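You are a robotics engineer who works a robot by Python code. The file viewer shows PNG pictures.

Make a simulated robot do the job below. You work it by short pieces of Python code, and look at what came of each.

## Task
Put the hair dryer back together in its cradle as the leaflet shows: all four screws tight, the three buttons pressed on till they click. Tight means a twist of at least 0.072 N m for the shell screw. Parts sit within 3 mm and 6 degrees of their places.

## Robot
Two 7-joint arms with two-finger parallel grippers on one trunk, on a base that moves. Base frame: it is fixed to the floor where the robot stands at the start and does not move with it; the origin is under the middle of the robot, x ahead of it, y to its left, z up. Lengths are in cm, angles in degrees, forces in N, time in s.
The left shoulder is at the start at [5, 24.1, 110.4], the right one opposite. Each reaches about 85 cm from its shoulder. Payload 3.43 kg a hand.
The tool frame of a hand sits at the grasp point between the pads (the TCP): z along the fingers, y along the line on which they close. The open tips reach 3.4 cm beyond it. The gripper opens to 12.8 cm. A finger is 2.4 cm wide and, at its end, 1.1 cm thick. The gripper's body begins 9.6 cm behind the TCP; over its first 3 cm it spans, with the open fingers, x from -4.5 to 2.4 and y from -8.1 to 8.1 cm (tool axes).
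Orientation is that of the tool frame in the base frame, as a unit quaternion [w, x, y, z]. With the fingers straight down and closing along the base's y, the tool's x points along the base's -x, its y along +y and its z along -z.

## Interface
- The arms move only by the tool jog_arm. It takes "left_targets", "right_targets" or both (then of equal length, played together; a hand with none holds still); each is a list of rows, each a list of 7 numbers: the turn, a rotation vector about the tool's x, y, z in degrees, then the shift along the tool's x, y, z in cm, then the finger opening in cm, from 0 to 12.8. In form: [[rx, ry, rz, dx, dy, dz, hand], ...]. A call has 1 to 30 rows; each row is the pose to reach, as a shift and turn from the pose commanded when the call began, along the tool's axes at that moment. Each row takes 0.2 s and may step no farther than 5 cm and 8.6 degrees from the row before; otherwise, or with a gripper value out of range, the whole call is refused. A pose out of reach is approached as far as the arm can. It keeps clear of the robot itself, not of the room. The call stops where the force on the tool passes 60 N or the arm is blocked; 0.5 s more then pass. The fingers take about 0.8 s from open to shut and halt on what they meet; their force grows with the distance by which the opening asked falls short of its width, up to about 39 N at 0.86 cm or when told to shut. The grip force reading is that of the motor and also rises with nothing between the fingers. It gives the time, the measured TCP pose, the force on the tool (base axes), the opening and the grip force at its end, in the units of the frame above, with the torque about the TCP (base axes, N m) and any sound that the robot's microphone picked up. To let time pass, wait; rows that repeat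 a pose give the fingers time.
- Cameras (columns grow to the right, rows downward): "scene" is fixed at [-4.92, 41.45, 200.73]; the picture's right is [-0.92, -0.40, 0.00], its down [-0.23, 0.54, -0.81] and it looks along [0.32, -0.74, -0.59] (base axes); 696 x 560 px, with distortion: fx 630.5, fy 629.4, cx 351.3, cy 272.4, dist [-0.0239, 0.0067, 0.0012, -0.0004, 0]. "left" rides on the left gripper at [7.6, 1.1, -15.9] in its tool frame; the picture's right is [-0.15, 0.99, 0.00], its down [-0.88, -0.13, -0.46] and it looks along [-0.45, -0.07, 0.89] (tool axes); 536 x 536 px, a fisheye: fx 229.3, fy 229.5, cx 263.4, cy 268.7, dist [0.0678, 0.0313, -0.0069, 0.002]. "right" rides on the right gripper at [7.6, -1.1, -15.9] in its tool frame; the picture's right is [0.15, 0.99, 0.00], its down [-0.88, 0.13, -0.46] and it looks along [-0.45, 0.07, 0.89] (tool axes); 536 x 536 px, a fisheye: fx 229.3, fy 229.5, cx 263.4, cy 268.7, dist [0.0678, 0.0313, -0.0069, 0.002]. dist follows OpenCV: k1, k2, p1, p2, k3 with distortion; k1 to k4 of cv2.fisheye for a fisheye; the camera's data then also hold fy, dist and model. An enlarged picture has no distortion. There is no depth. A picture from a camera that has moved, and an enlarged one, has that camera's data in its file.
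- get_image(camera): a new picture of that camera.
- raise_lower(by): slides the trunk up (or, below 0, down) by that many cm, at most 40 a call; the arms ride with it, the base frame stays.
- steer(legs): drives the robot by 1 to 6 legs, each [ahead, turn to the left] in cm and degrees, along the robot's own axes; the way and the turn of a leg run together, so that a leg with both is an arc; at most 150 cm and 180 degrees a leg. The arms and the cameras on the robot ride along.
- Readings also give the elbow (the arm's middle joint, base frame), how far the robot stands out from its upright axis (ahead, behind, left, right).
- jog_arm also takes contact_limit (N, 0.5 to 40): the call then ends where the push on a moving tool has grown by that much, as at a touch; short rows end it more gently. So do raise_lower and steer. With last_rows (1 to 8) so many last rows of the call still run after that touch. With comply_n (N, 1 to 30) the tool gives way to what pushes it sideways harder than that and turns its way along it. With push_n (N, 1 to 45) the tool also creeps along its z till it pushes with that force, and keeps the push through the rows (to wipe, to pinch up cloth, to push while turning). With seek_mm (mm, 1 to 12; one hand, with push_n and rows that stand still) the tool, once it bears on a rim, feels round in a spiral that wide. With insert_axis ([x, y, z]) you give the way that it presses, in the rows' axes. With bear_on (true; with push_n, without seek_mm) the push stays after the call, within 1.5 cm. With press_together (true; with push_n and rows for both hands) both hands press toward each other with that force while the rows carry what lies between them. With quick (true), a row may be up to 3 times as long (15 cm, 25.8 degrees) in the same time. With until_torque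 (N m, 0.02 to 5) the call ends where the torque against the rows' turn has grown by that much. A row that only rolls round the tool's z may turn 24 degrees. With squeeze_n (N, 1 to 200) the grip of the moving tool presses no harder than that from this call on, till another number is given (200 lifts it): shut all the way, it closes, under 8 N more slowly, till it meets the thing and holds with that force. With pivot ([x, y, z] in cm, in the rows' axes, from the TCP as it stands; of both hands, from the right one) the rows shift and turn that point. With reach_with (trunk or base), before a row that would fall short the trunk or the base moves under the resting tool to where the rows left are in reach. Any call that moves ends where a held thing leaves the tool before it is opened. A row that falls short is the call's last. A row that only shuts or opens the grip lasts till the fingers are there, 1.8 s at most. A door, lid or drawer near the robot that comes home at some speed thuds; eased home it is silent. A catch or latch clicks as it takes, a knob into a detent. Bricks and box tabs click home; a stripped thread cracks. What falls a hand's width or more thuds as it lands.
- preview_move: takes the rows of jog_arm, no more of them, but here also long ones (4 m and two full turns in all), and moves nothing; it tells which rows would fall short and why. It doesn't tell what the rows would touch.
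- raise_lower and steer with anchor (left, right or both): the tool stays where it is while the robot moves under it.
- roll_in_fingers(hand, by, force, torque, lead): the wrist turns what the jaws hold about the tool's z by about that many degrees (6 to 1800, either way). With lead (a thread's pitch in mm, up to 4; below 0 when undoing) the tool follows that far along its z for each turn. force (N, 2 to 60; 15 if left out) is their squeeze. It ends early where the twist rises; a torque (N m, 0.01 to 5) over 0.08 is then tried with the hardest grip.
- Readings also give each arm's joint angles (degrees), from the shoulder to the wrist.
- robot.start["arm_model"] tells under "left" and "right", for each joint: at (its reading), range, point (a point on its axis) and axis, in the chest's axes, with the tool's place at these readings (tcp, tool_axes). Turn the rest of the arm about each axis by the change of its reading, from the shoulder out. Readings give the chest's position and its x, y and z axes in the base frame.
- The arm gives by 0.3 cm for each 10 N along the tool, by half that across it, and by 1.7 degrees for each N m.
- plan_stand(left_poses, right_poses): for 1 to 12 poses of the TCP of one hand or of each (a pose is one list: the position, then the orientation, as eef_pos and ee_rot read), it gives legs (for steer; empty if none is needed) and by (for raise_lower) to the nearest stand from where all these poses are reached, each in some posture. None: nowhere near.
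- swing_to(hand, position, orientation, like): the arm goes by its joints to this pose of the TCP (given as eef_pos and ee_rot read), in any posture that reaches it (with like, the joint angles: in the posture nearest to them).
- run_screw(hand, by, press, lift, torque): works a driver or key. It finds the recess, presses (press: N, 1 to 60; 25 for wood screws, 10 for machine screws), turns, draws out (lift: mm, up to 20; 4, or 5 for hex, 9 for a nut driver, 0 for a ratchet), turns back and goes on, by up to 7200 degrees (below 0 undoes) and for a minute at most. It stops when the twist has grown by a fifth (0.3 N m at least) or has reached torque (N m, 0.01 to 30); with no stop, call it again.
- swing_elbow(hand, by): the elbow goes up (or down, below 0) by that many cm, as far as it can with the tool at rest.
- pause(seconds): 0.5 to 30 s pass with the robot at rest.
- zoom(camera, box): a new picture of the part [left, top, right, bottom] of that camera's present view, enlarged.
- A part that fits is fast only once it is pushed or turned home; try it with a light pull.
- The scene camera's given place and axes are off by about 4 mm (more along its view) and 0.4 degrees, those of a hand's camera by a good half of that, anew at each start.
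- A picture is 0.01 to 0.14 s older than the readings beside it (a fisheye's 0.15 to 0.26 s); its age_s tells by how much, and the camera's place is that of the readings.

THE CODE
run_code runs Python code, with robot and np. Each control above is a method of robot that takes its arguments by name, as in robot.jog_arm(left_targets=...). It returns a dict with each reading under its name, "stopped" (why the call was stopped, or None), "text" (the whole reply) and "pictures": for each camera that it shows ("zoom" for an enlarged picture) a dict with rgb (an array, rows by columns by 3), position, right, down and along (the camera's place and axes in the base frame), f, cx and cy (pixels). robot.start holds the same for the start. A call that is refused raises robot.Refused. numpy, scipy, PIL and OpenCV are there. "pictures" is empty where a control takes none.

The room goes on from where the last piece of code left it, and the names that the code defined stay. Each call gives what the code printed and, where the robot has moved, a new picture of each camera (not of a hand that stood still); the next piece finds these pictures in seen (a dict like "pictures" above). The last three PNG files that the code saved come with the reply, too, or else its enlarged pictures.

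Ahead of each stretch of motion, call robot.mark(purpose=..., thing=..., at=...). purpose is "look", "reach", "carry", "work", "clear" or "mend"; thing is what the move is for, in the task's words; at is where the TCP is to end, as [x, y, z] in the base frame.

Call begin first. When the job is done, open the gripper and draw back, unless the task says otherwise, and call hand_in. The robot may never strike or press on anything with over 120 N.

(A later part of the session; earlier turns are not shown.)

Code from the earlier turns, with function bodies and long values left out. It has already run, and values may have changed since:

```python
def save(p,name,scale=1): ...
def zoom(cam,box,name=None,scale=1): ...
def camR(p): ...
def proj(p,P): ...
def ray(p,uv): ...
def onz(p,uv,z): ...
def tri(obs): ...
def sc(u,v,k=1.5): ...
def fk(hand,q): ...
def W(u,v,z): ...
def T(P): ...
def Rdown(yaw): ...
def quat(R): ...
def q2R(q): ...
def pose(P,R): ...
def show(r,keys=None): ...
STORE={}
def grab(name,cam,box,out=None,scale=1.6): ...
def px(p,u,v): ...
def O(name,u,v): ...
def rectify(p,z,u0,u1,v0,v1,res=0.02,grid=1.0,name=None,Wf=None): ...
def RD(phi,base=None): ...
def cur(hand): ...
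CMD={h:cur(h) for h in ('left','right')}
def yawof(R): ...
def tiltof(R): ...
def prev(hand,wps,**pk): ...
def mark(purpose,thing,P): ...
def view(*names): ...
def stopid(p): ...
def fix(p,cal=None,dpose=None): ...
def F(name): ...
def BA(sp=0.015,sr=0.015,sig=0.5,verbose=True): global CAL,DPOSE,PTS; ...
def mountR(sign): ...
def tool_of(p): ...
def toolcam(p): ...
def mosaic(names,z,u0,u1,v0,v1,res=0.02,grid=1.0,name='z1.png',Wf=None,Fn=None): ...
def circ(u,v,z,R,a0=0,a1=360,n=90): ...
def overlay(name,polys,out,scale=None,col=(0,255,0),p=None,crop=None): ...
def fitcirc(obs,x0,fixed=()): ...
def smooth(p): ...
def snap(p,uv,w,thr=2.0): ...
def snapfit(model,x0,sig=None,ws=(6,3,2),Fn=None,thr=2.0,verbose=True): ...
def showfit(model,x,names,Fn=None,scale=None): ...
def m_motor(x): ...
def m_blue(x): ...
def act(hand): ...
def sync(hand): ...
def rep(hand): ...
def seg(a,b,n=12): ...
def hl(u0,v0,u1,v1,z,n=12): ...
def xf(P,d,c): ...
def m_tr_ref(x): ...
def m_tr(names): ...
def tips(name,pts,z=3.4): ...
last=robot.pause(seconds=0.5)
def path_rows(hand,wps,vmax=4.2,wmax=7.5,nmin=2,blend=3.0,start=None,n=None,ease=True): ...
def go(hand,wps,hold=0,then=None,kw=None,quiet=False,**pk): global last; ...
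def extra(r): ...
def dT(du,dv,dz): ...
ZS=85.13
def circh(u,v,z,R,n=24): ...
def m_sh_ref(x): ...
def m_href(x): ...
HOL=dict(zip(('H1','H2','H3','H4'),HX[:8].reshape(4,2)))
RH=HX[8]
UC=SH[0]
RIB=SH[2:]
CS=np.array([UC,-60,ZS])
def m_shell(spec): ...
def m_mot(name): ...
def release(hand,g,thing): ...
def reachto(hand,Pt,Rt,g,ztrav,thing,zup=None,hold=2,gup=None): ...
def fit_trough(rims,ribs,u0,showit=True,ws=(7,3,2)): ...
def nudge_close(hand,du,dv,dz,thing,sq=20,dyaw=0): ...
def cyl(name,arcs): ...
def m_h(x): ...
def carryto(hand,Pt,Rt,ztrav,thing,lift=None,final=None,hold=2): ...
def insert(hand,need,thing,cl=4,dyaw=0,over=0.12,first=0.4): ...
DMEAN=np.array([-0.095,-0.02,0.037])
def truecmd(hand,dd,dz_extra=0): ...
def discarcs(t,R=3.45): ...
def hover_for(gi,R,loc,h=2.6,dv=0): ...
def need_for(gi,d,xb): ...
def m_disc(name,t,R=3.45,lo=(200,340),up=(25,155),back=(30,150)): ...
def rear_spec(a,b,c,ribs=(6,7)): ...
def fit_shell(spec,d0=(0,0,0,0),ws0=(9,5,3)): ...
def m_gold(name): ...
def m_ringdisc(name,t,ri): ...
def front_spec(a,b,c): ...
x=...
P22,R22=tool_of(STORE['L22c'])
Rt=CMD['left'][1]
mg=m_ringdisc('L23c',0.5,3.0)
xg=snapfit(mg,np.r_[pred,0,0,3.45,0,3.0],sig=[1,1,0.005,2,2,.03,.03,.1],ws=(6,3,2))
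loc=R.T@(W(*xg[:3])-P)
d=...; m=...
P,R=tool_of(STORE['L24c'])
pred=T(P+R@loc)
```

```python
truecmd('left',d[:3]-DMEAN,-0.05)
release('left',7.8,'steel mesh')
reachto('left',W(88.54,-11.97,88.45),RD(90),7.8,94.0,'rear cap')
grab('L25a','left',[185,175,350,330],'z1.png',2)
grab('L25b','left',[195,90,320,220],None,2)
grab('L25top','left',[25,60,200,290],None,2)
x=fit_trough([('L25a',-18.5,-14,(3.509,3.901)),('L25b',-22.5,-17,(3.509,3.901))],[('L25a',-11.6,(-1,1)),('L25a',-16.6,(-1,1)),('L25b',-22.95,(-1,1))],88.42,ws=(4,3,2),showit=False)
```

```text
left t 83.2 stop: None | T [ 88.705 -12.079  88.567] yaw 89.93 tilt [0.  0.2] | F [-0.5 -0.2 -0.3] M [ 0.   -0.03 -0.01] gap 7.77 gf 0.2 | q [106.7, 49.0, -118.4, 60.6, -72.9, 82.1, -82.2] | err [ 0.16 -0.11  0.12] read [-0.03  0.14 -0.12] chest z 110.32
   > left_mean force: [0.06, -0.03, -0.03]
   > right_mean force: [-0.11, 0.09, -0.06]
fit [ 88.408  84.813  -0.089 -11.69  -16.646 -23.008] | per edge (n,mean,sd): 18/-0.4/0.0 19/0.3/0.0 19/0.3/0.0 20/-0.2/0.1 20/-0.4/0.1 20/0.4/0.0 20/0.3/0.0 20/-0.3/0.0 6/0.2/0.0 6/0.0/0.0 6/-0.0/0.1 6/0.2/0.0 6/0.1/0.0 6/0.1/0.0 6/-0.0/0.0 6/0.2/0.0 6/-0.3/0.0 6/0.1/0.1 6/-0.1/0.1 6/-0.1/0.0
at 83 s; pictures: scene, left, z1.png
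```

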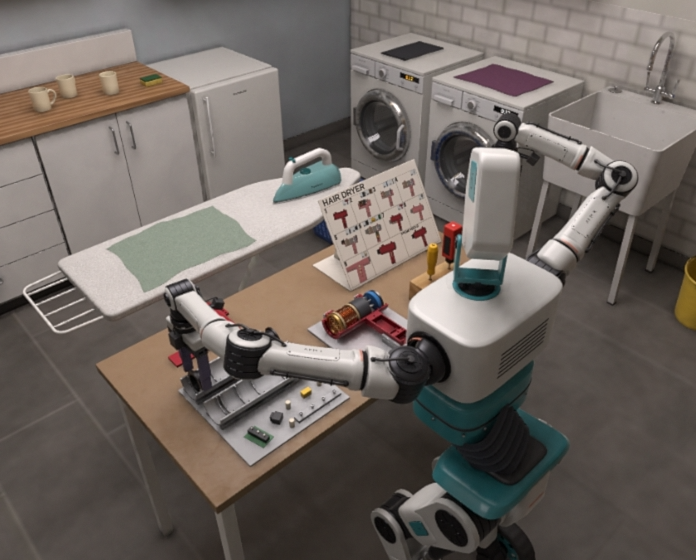

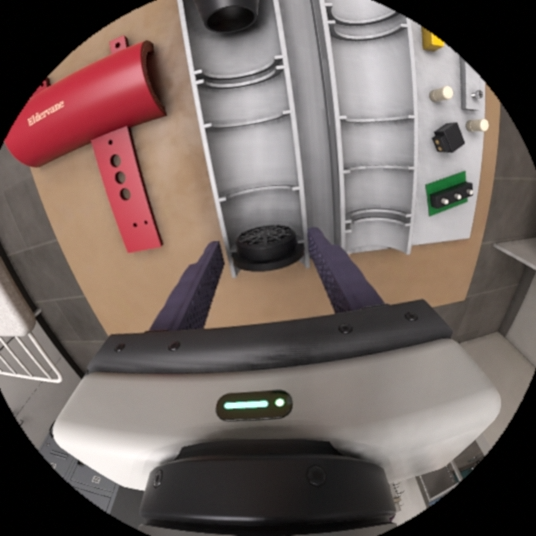

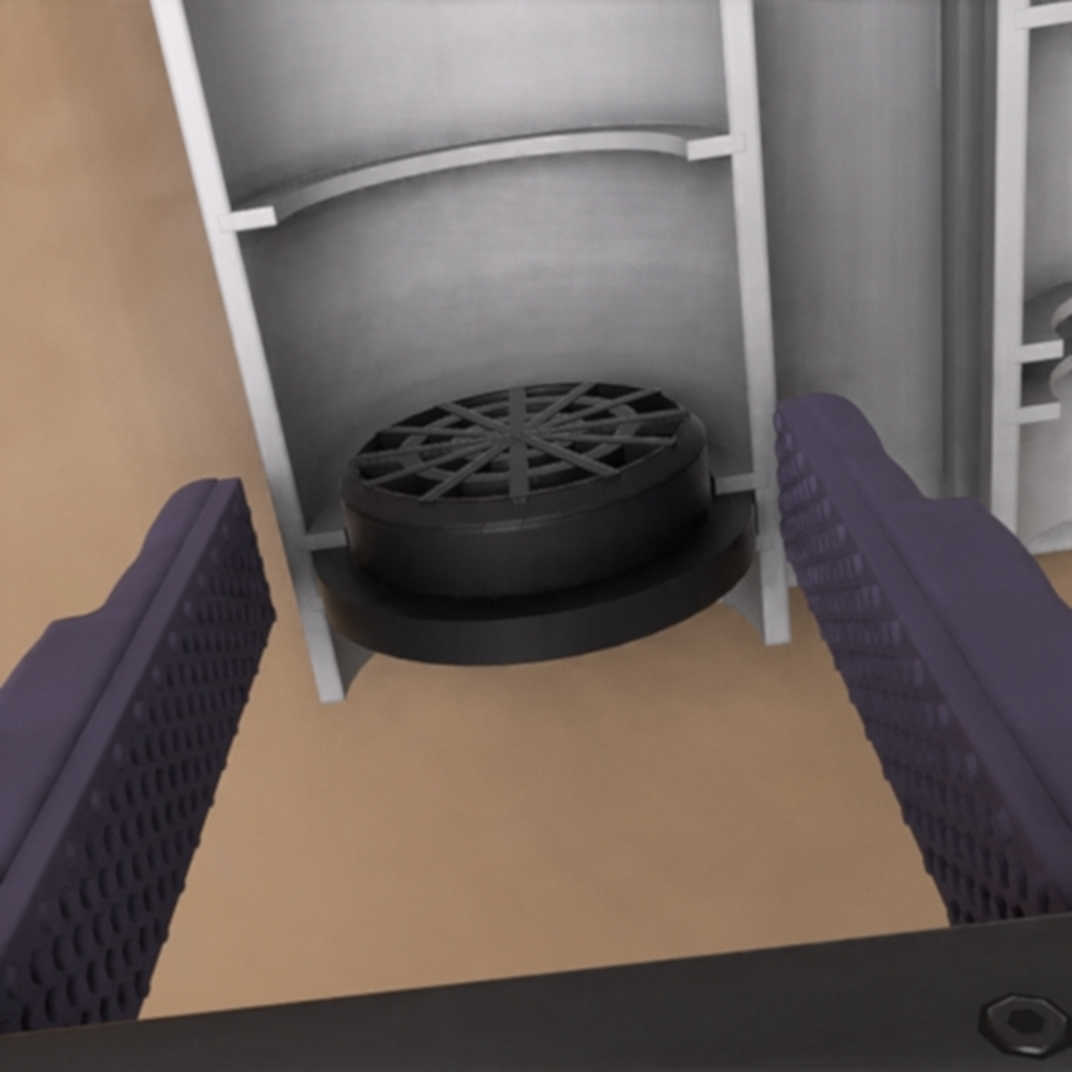

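```python
nudge_close('left',-0.15,0.01,-0.22,'rear cap',sq=18)
grab('L26a','left',[185,175,350,330],None,2)
grab('L26b','left',[195,90,320,220],None,2)
grab('L26c','left',[215,195,325,300],'z1.png',2)
x=fit_trough([('L26a',-18.5,-14,(3.509,3.901)),('L26b',-22.5,-17,(3.509,3.901))],[('L26a',-16.62,(-1,1)),('L26b',-22.98,(-1,1))],88.42,ws=(4,3,2),showit=False)
P26,R26=tool_of(STORE['L26c']); loc0=R26.T@(W(x[0],x[3]+4.956+0.525,x[1]-0.08)-P26); print(loc0)
assert 6.3<last['left_finger_gap']<6.9
truecmd('left',[x[0]-88.42,x[4]+22.96,x[1]-84.75])
P0,R0=CMD['left']; mark('carry','rear cap',W(80.95,-69.0,88.7))
go('left',[(P0+dT(0,0,3.2),R0,0,1.6)],hold=1)
grab('L27c','left',[215,195,325,300],'z2.png',2)
def boost(name,out,g=0.5):
    p=STORE[name]; save((255*(p['rgb']/255.)**g).astype(np.uint8),out,p['scale'])
boost('L27c','z2.png')
```

```text
left t 85.1 stop: None | T [ 88.53  -11.985  88.309] yaw 89.90 tilt [0.02 0.29] | F [-1.3  0.4 -0.4] M [ 0.01 -0.03  0.  ] gap 6.64 gf 15.6 | q [106.7, 49.5, -118.5, 61.5, -73.2, 81.8, -81.9] | err [-0.02  0.08 -0.04] read [-0.07  0.07 -0.18] chest z 110.32
fit [ 88.432  84.8    -0.146 -16.622 -22.984] | per edge (n,mean,sd): 19/-0.4/0.1 19/0.3/0.1 19/0.3/0.0 20/-0.2/0.1 20/-0.5/0.1 20/0.4/0.0 20/0.4/0.0 20/-0.4/0.0 6/0.0/0.0 6/0.1/0.0 6/-0.0/0.0 6/0.2/0.0 6/-0.3/0.0 6/0.1/0.1 6/-0.0/0.1 6/-0.1/0.1
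[-0.826  0.101  3.593]
left t 86.4 stop: None | T [ 88.583 -12.017  91.482] yaw 89.88 tilt [0.01 0.16] | F [ 0.1 -0.9 -0.8] M [-0.01 -0.02  0.01] gap 6.64 gf 15.0 | q [109.5, 49.2, -117.4, 60.2, -73.1, 85.8, -82.6] | err [ 0.06 -0.06  0.02] read [-0.09  0.26 -0.01] chest z 110.32
at 86 s; pictures: scene, left, z1.png, z2.png
```

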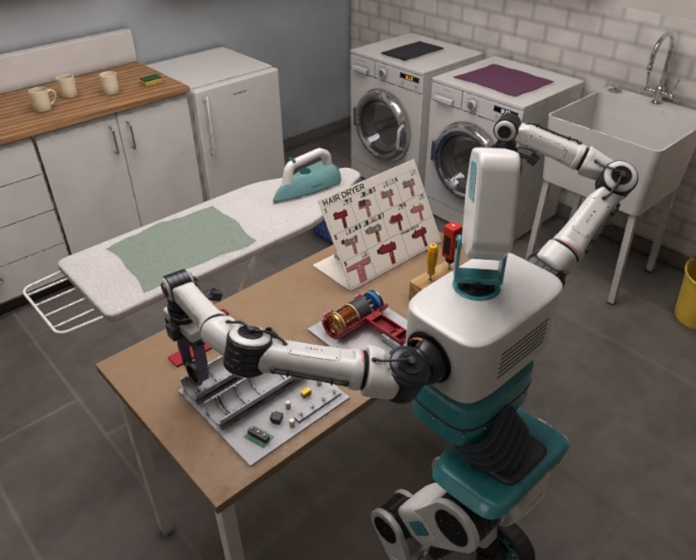

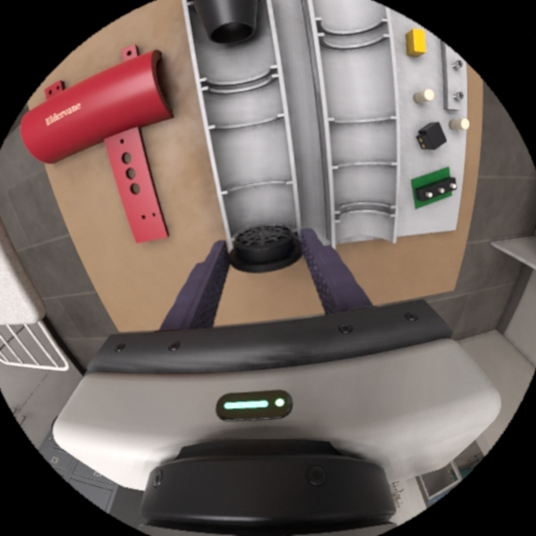

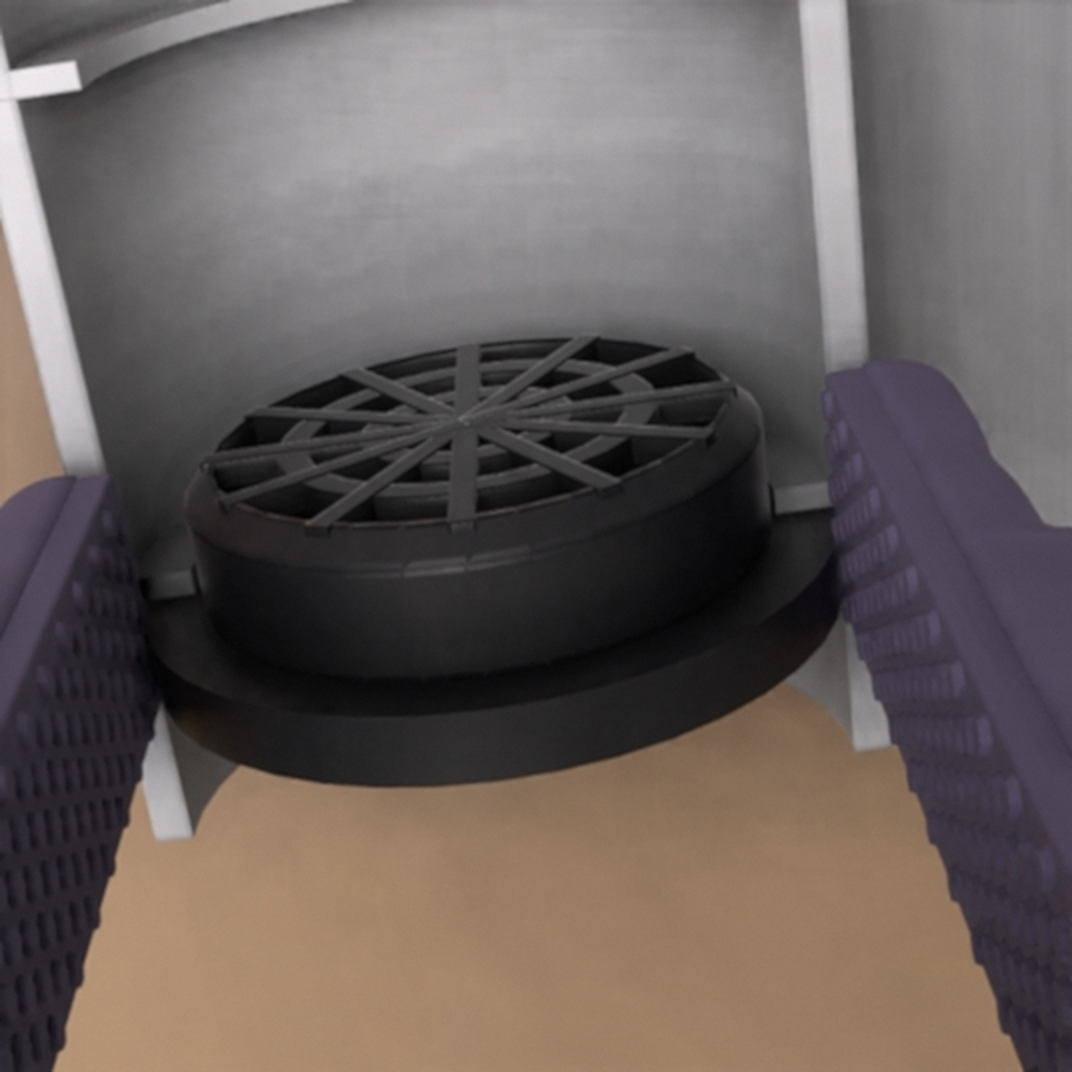

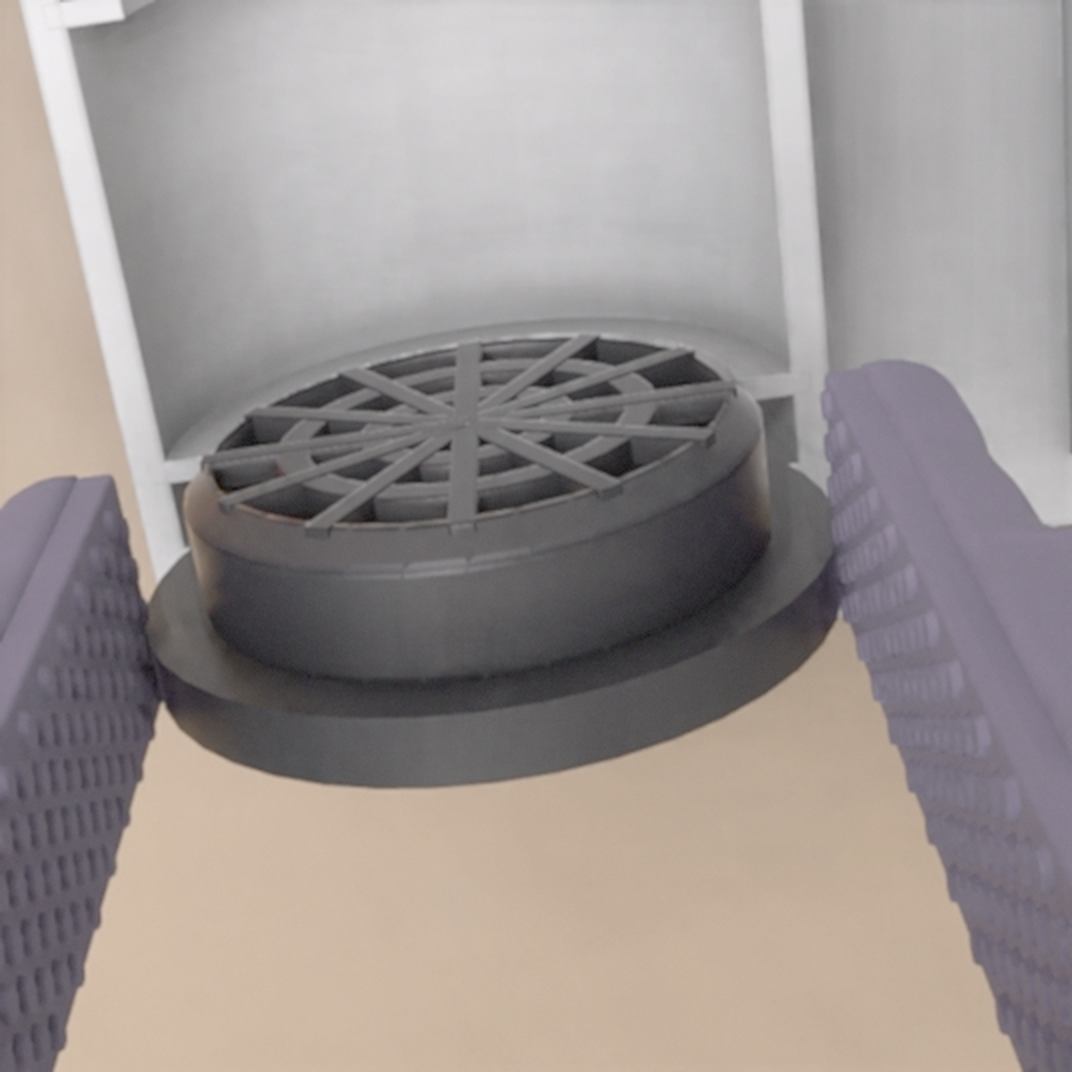

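```python
P,R=tool_of(STORE['L27c']); pred=T(P+R@loc0); print(pred)
def m_cap(name):
    return lambda x: cyl(name,[(-0.35,3.45,15,165),(0.35+x[5],3.45,30,150),(-0.35,3.45,-22,8),(-0.35,3.45,175,215),(x[6],x[7],10,170),(x[6],x[7],200,340)])(x[:5])
mc=m_cap('L27c')
xc=snapfit(mc,np.r_[pred,0,0,0,-1.95,2.55],sig=[1,1,0.005,2,2,.02,.3,.2],ws=(8,5,3,2),thr=1.2); showfit(mc,xc,['L27c'])
```

```text
[ 88.484 -11.181  87.892]
fit [ 88.467 -11.139  87.82   -0.145  -0.019  -0.004  -1.922   2.647] | per edge (n,mean,sd): 39/0.1/0.3 40/0.0/0.2 38/-0.1/0.1 36/-0.0/0.3 23/0.0/1.1 33/0.0/0.5
at 86 s; pictures: z1.png
```

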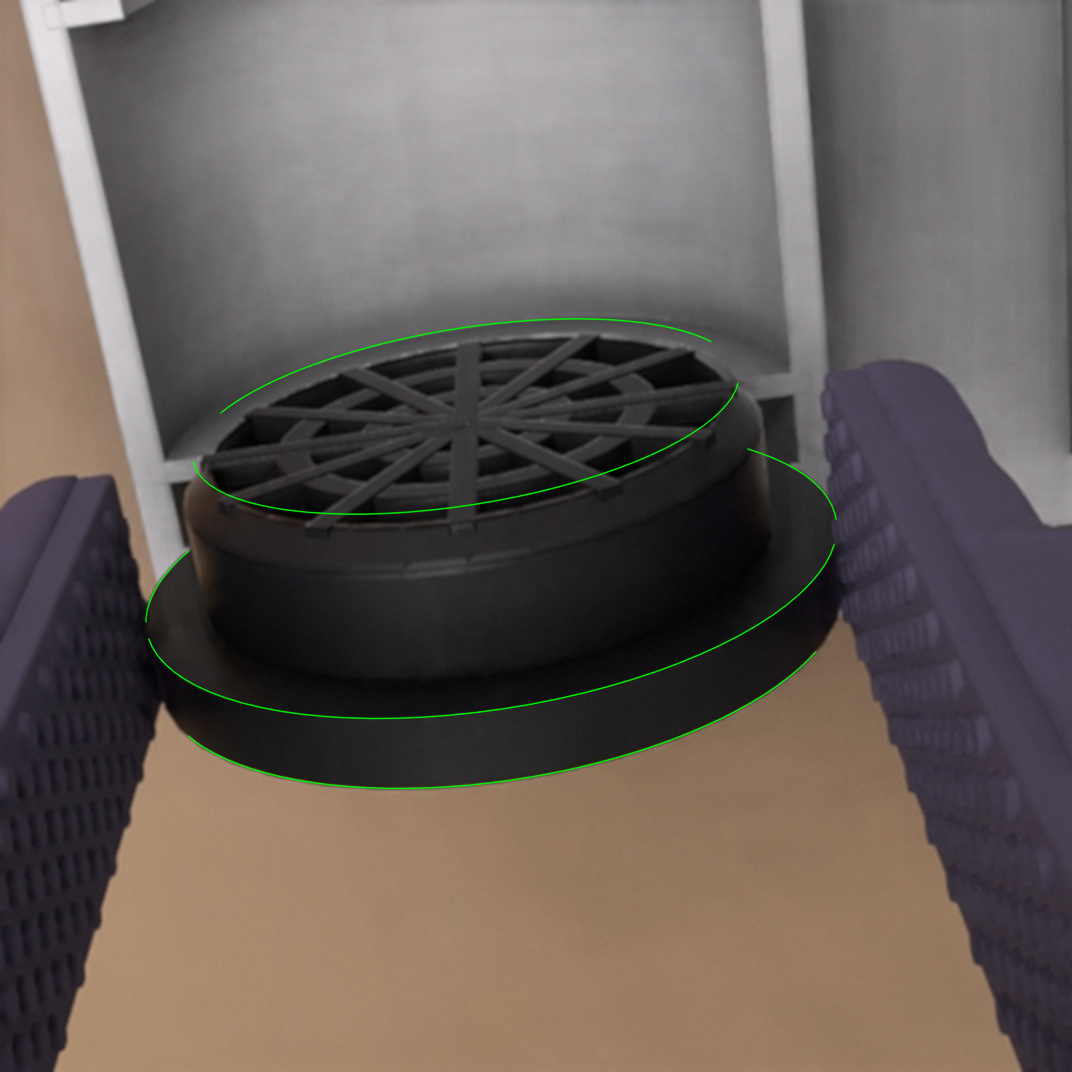

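```python
def m_cap2(name): return lambda x: cyl(name,[(-0.35,x[6],15,165),(0.35+x[5],x[6],30,150),(-0.35,x[6],-22,8),(-0.35,x[6],175,215)])(x[:5])
xc=snapfit(m_cap2('L27c'),np.r_[pred,0,0,0,3.45],sig=[1,1,0.002,2,2,.02,.05],ws=(4,3,2),thr=1.2)
loc=R.T@(W(*xc[:3])-P); print(loc,loc0); xc27=xc.copy()
Rt=CMD['left'][1]
carryto('left',hover_for(7,Rt,loc,h=2.8,dv=-0.15),Rt,97.3,'rear cap')
grab('L28a','left',[185,175,350,330],'z1.png',2)
grab('L28b','left',[290,200,460,335],'z2.png',2)
grab('L28c','left',[215,195,325,300],None,2); boost('L28c','z3.png',0.7)
```

```text
fit [ 88.464 -11.168  87.892  -0.121  -0.025  -0.006   3.438] | per edge (n,mean,sd): 39/0.0/0.3 40/0.0/0.2 38/-0.1/0.1 35/-0.0/0.4
[-0.839  0.122  3.593] [-0.826  0.101  3.593]
left t 91.3 stop: None | T [ 80.889 -69.131  91.752] yaw 90.00 tilt [-0.14  0.04] | F [ 0.1 -0.2 -0.5] M [0.01 0.   0.01] gap 6.64 gf 14.8 | q [101.6, -16.3, -99.4, 49.7, -73.2, 87.9, -25.2] | err [-0.07 -0.03  0.26] read [-0.14  0.13 -0.13] chest z 110.3
   > left_mean force: [0.33, -0.04, -0.53]
   > right_mean force: [-0.19, -0.08, -0.29]
at 91 s; pictures: scene, left, z1.png, z2.png, z3.png
```

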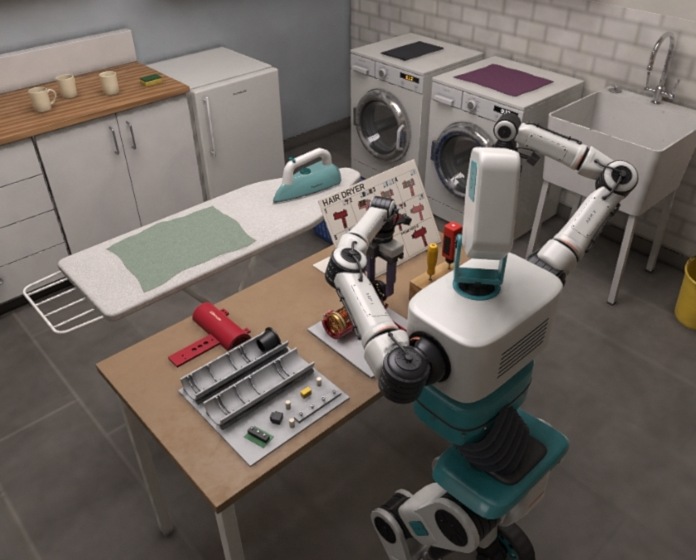

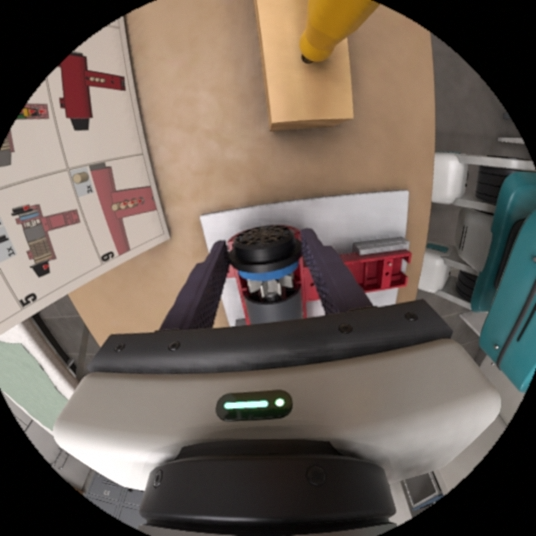

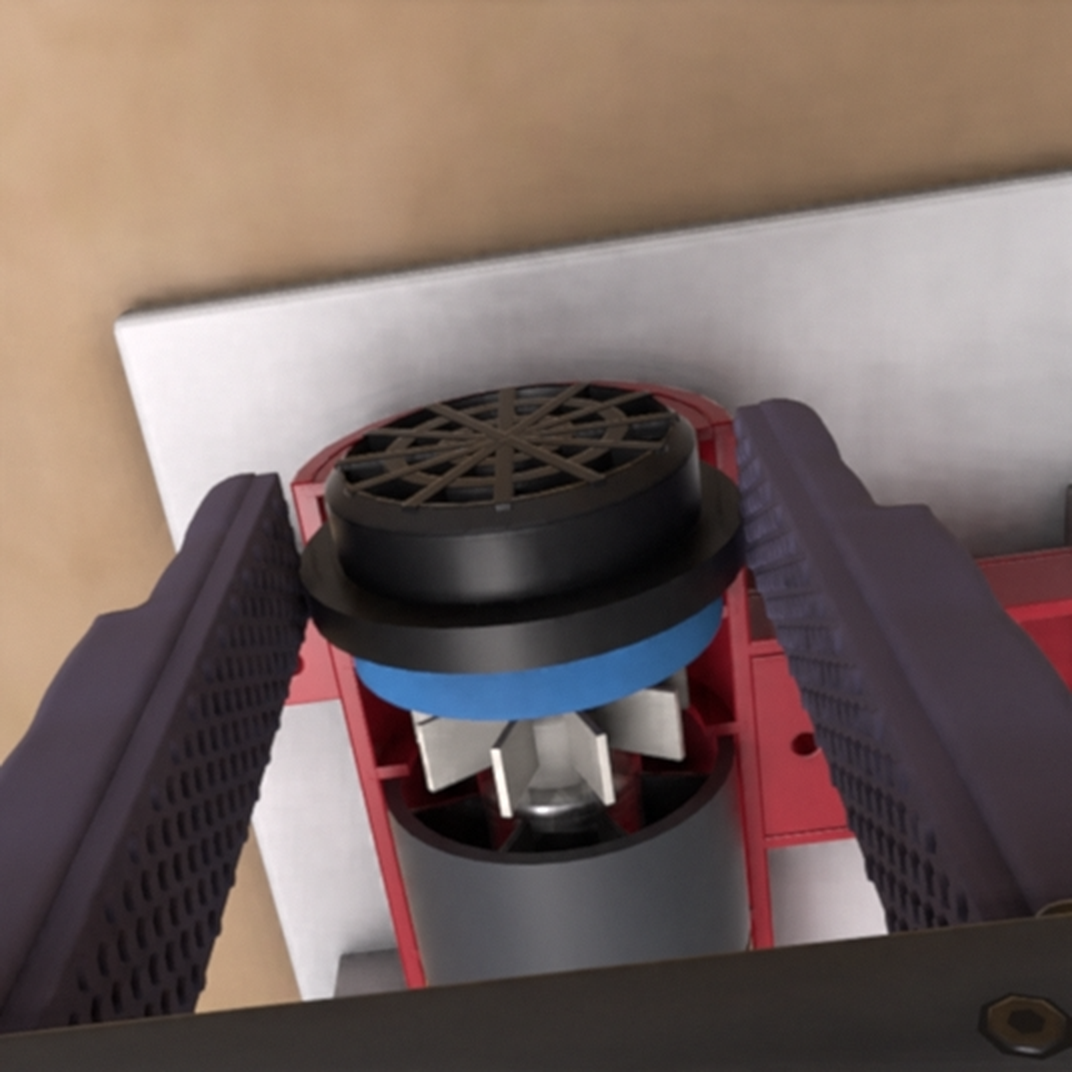

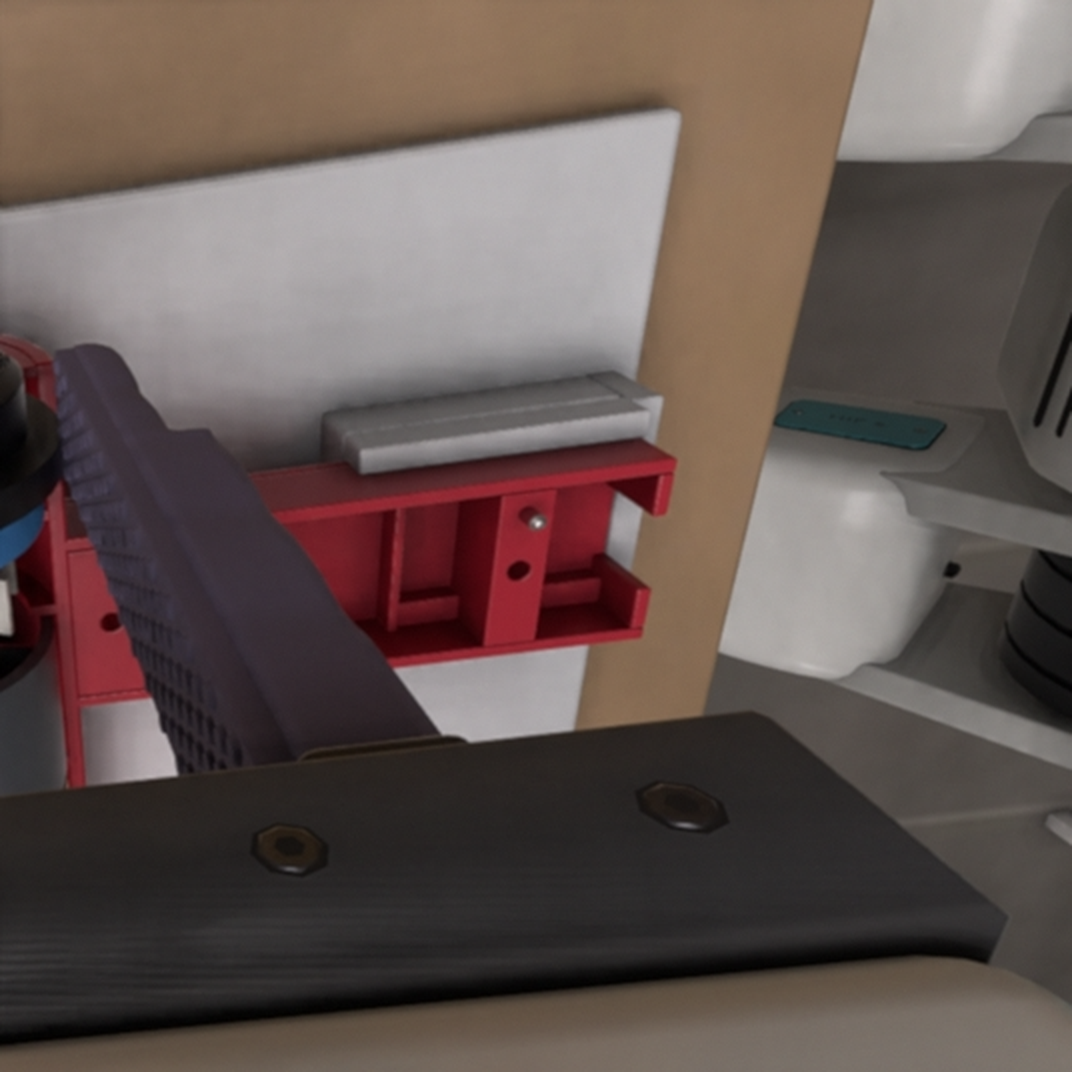

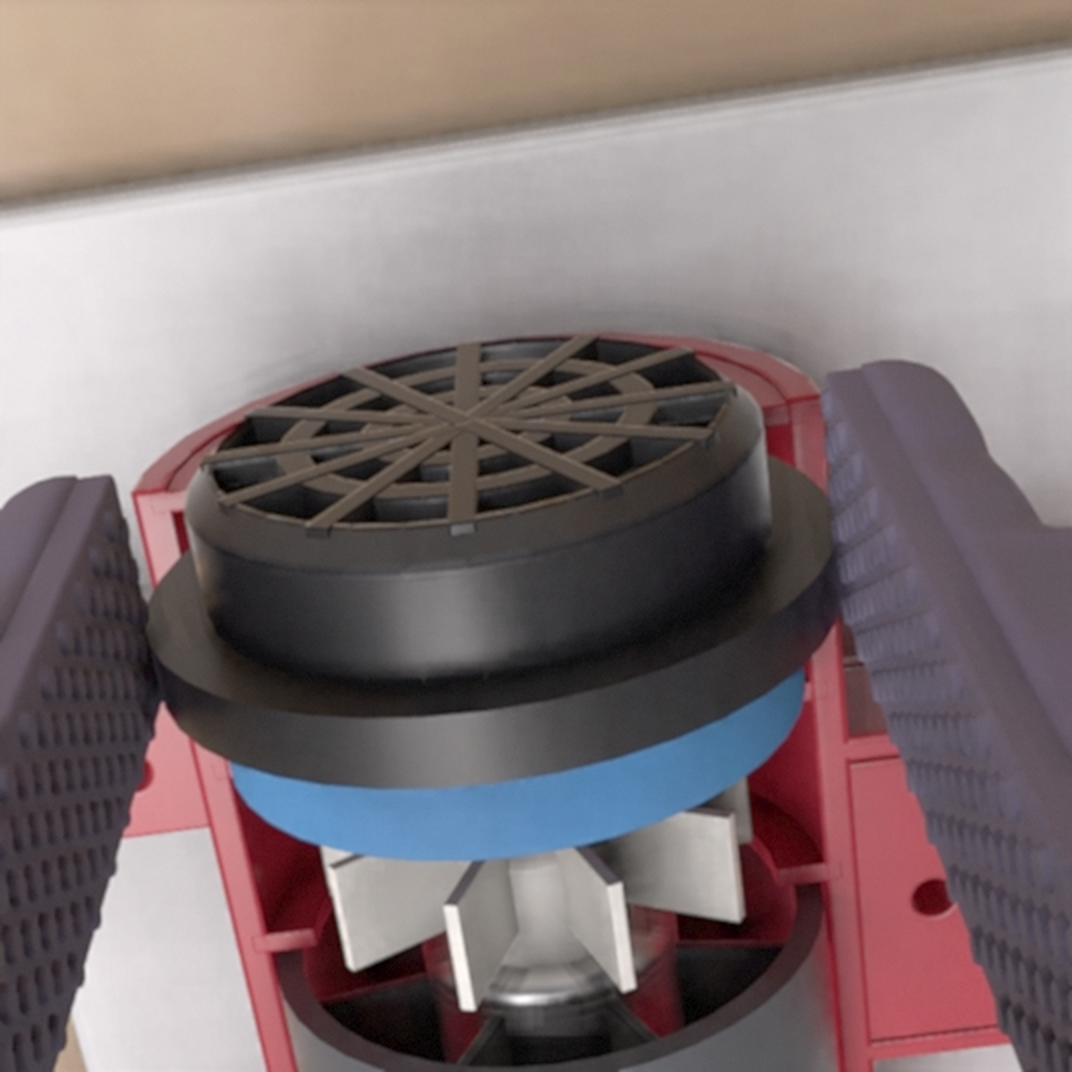

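```python
def m_shell(spec):
    L=[]
    for n,items in spec.items():
        for it in items:
            if isinstance(it,str): L.append((n,circh(*HOL[it],ZS,RH)))
            elif it[0]=='r':
                for t in (it[3] if len(it)>3 else (-1,1)): L.append((n,hl(UC+it[2]*3.05,RIB[it[1]]+t*0.125,UC+it[2]*3.35,RIB[it[1]]+t*0.125,ZS,5)))
            elif it[0]=='e': L.append((n,hl(UC+it[1]*3.55,VEND,UC+it[1]*3.85,VEND,ZS,5)))
            else: L.append((n,hl(UC+it[1]*it[4],it[2],UC+it[1]*it[4],it[3],ZS,12)))
    return lambda d:[(n,xf(P,d,CS)) for n,P in L]
VEND=-68.76
for nm,dd in [('L23c',[-0.095,0.076,0.04,-0.05]),('L14c',[0.028,0.04,-0.011,-0.045])]:
    print(snapfit(m_shell({nm:[('e',1),('e',-1)]}),dd,sig=[.001,1,.001,.001],ws=(3,2),thr=1.0)-dd)
spec={'L28b':['H1'],'L28c':[('r',4,s) for s in (-1,1)]+[('w',1,-68.6,-67.4,3.9)],'L28a':[('w',1,-63.5,-59,3.9),('w',-1,-59,-56,3.9)]}
d,m=fit_shell(spec,d0=(-0.1,0,0.05,0))
spec['L28c']+=[('e',1),('e',-1)]
m=m_shell(spec); d=snapfit(m,d,ws=(3,2),thr=1.0); showfit(m,d,['L28c'])
P,R=tool_of(STORE['L28c']); pred=T(P+R@loc)
xc=snapfit(m_cap2('L28c'),np.r_[pred,0,0,-0.006,3.438],sig=[1,1,0.002,0.2,2,.002,.002],ws=(3,2),thr=1.2); print(pred)
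nd=need_for(7,d,xc)
```

```text
fit [-0.095  0.05   0.04  -0.05 ] | per edge (n,mean,sd): 1/-0.5/0.0 5/-0.1/0.0
[-0.    -0.026 -0.    -0.   ]
fit [ 0.028  0.014 -0.011 -0.045] | per edge (n,mean,sd): 5/-0.1/0.2 5/-0.1/0.0
[ 0.    -0.026 -0.    -0.   ]
fit [-0.049  0.17   0.067  0.901] | per edge (n,mean,sd): 24/0.6/0.4 1/-1.8/0.0 1/-1.5/0.0 5/0.1/0.1 4/-0.3/0.4 11/-0.2/0.7 12/0.6/0.6 7/-0.7/0.4
shell offset [-0.049  0.17   0.067  0.901]
fit [-0.049  0.185  0.052  0.922] | per edge (n,mean,sd): 24/0.5/0.5 1/-1.6/0.0 2/-0.4/1.5 5/-0.1/0.1 3/-0.6/0.5 11/-0.3/0.6 3/0.4/0.6 2/-1.3/0.0 12/0.5/0.6 7/-0.7/0.4
fit [ 80.758 -68.295  88.16   -0.306   0.133  -0.003   3.438] | per edge (n,mean,sd): 40/0.0/0.4 40/-0.0/0.2 36/0.0/0.3 37/0.1/0.3
[ 80.758 -68.29   88.16 ]
need [ 0.256  0.406 -3.039] yaw 0.7891471965107995 pitch -0.3059451567468087
at 91 s; pictures: z1.png
```

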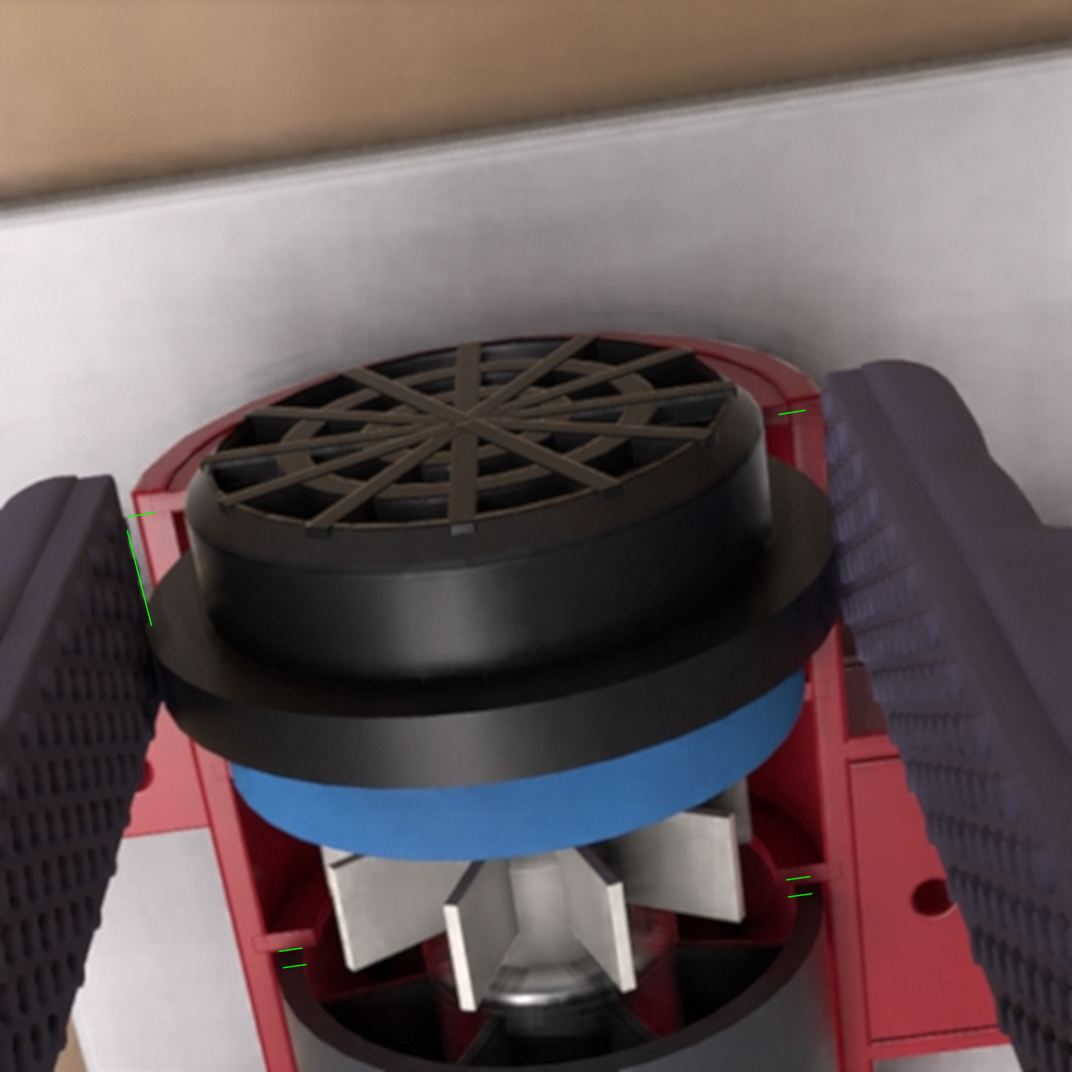

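```python
VEND=-68.786
c=T(onz(F('L28c'),px(STORE['L28c'],134,493),ZS+0.08)); d0=np.array([c[0]-UC-3.9,c[1]-VEND,0.08,0]); print(d0)
m=m_shell(spec); d=snapfit(m,d0,ws=(3,2,2),thr=1.0); showfit(m,d,['L28c','L28b'])
nd=need_for(7,d,xc)
```

```text
[-0.097  0.001  0.08   0.   ]
fit [-0.047 -0.016  0.032  0.046] | per edge (n,mean,sd): 24/0.6/0.3 5/0.2/0.1 4/-0.1/0.1 5/-0.3/0.0 5/0.2/0.3 9/0.0/0.0 1/-0.3/0.0 5/-0.4/0.1 12/-0.1/0.0 8/0.1/0.2
need [ 0.134  0.204 -3.059] yaw -0.08673316435645376 pitch -0.3059451567468087
at 91 s; pictures: z1.png, z2.png
```

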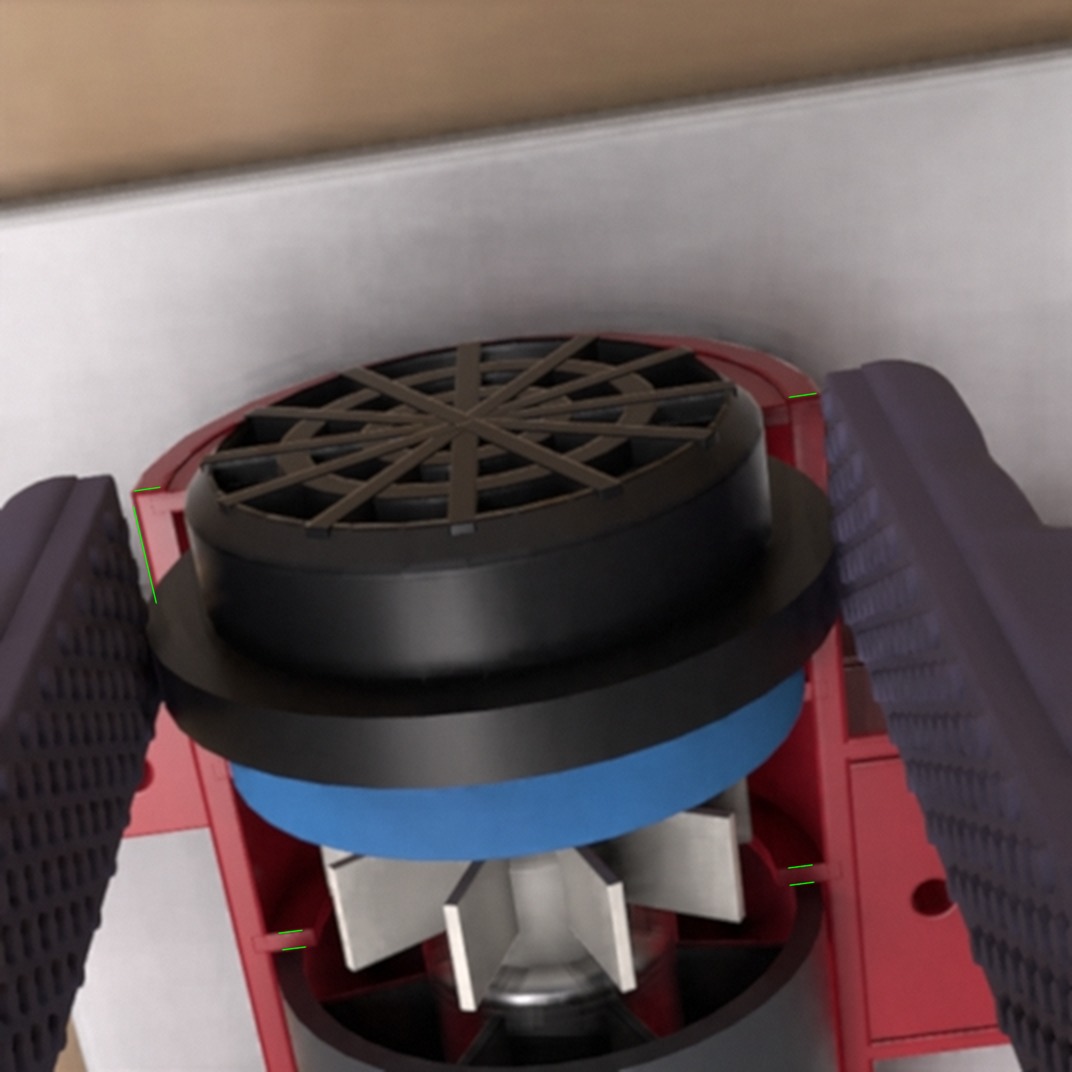

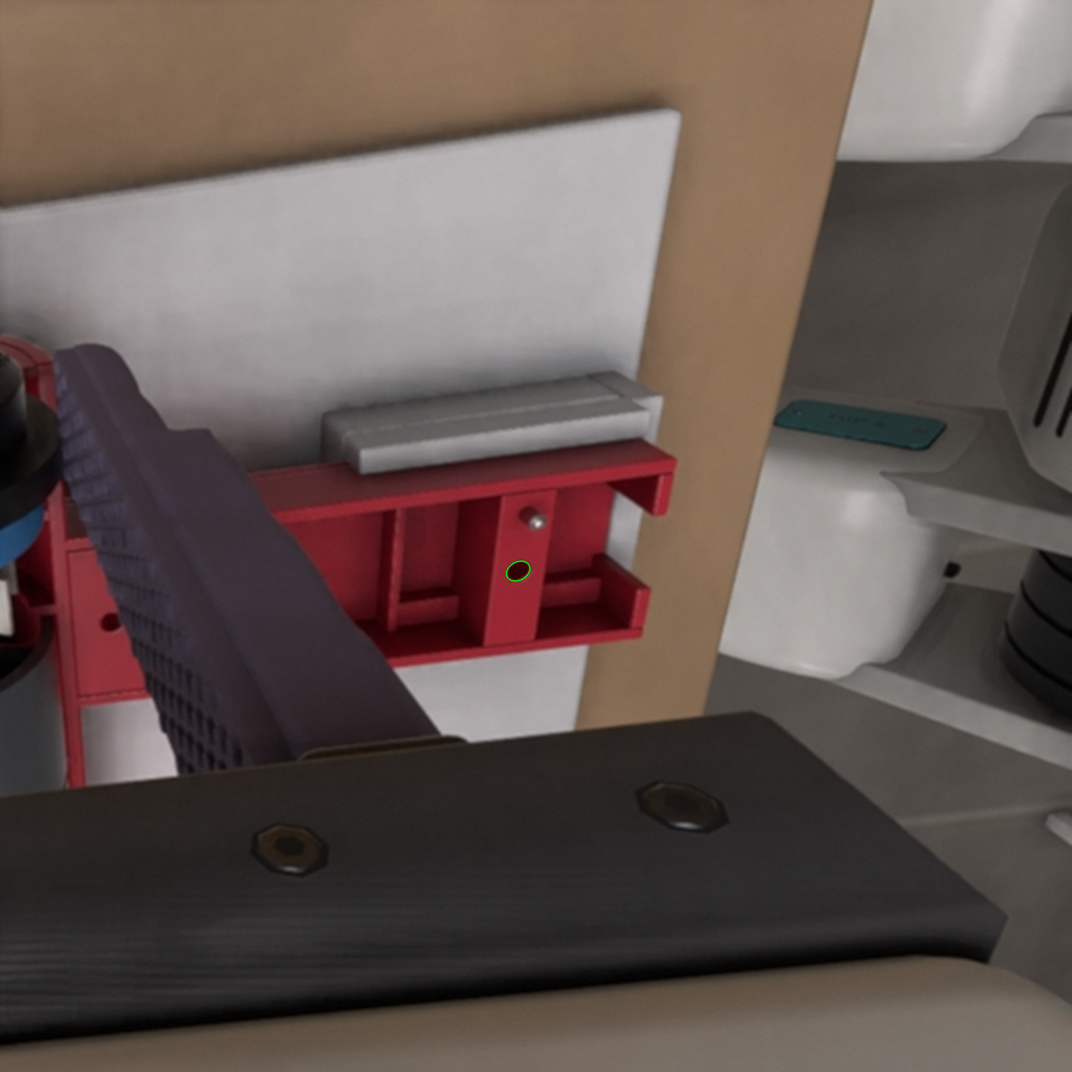

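```python
insert('left',[0.115,0.2,-3.06],'rear cap',first=0.45,cl=3,dyaw=-0.05)
grab('L29a','left',[185,175,350,330],'z1.png',2)
grab('L29b','left',[290,200,470,340],None,2)
grab('L29c','left',[215,195,325,300],None,2); boost('L29c','z2.png',0.7)
spec={'L29b':['H1'],'L29a':[('r',4,s) for s in (-1,1)]+[('w',1,-63.5,-60,3.9),('w',-1,-59.3,-58,3.9)]}
d=snapfit(m_shell(spec),[-0.08,0,0.1,0],sig=[.2,.2,.2,.1],ws=(4,3,2)); overlay('L29a',[P for n,P in m_shell(spec)(d) if n=='L29a'],'z1.png')
P,R=tool_of(STORE['L29c']); pred=T(P+R@loc); nd=need_for(7,d,np.r_[pred,0,0])
```

```text
left t 94.1 stop: stopped in row 11 (left hand): the force on the tool changed by as much as was asked; the commanded pose now lies on the row's line, as far along as the tool got | T [ 81.118 -68.973  88.738] yaw 89.88 tilt [-0.21  0.01] | F [-1.5 -0.   0.5] M [-0.03 -0.   -0.01] gap 6.64 gf 15.3 | q [98.6, -15.9, -101.3, 50.7, -74.8, 85.0, -24.8] | err [0. 0. 0.] read [-0.18 -0.01 -0.14] chest z 110.3
   > stopped in row 11 (left hand): the force on the tool changed by as much as was asked; the commanded pose now lies on the row's line, as far along as the tool got
went [ 0.23   0.158 -3.015] of [ 0.115  0.2   -3.06 ]
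fit [-0.22   0.222 -0.28  -0.076] | per edge (n,mean,sd): 24/0.4/0.1 5/0.3/0.1 5/-0.4/0.0 3/-0.4/0.1 3/0.2/0.0 3/0.1/0.1 0
need [-0.283  0.28  -0.355] yaw -0.07637042474186248 pitch 0.0
at 94 s; pictures: scene, left, z2.png, z1.png
```

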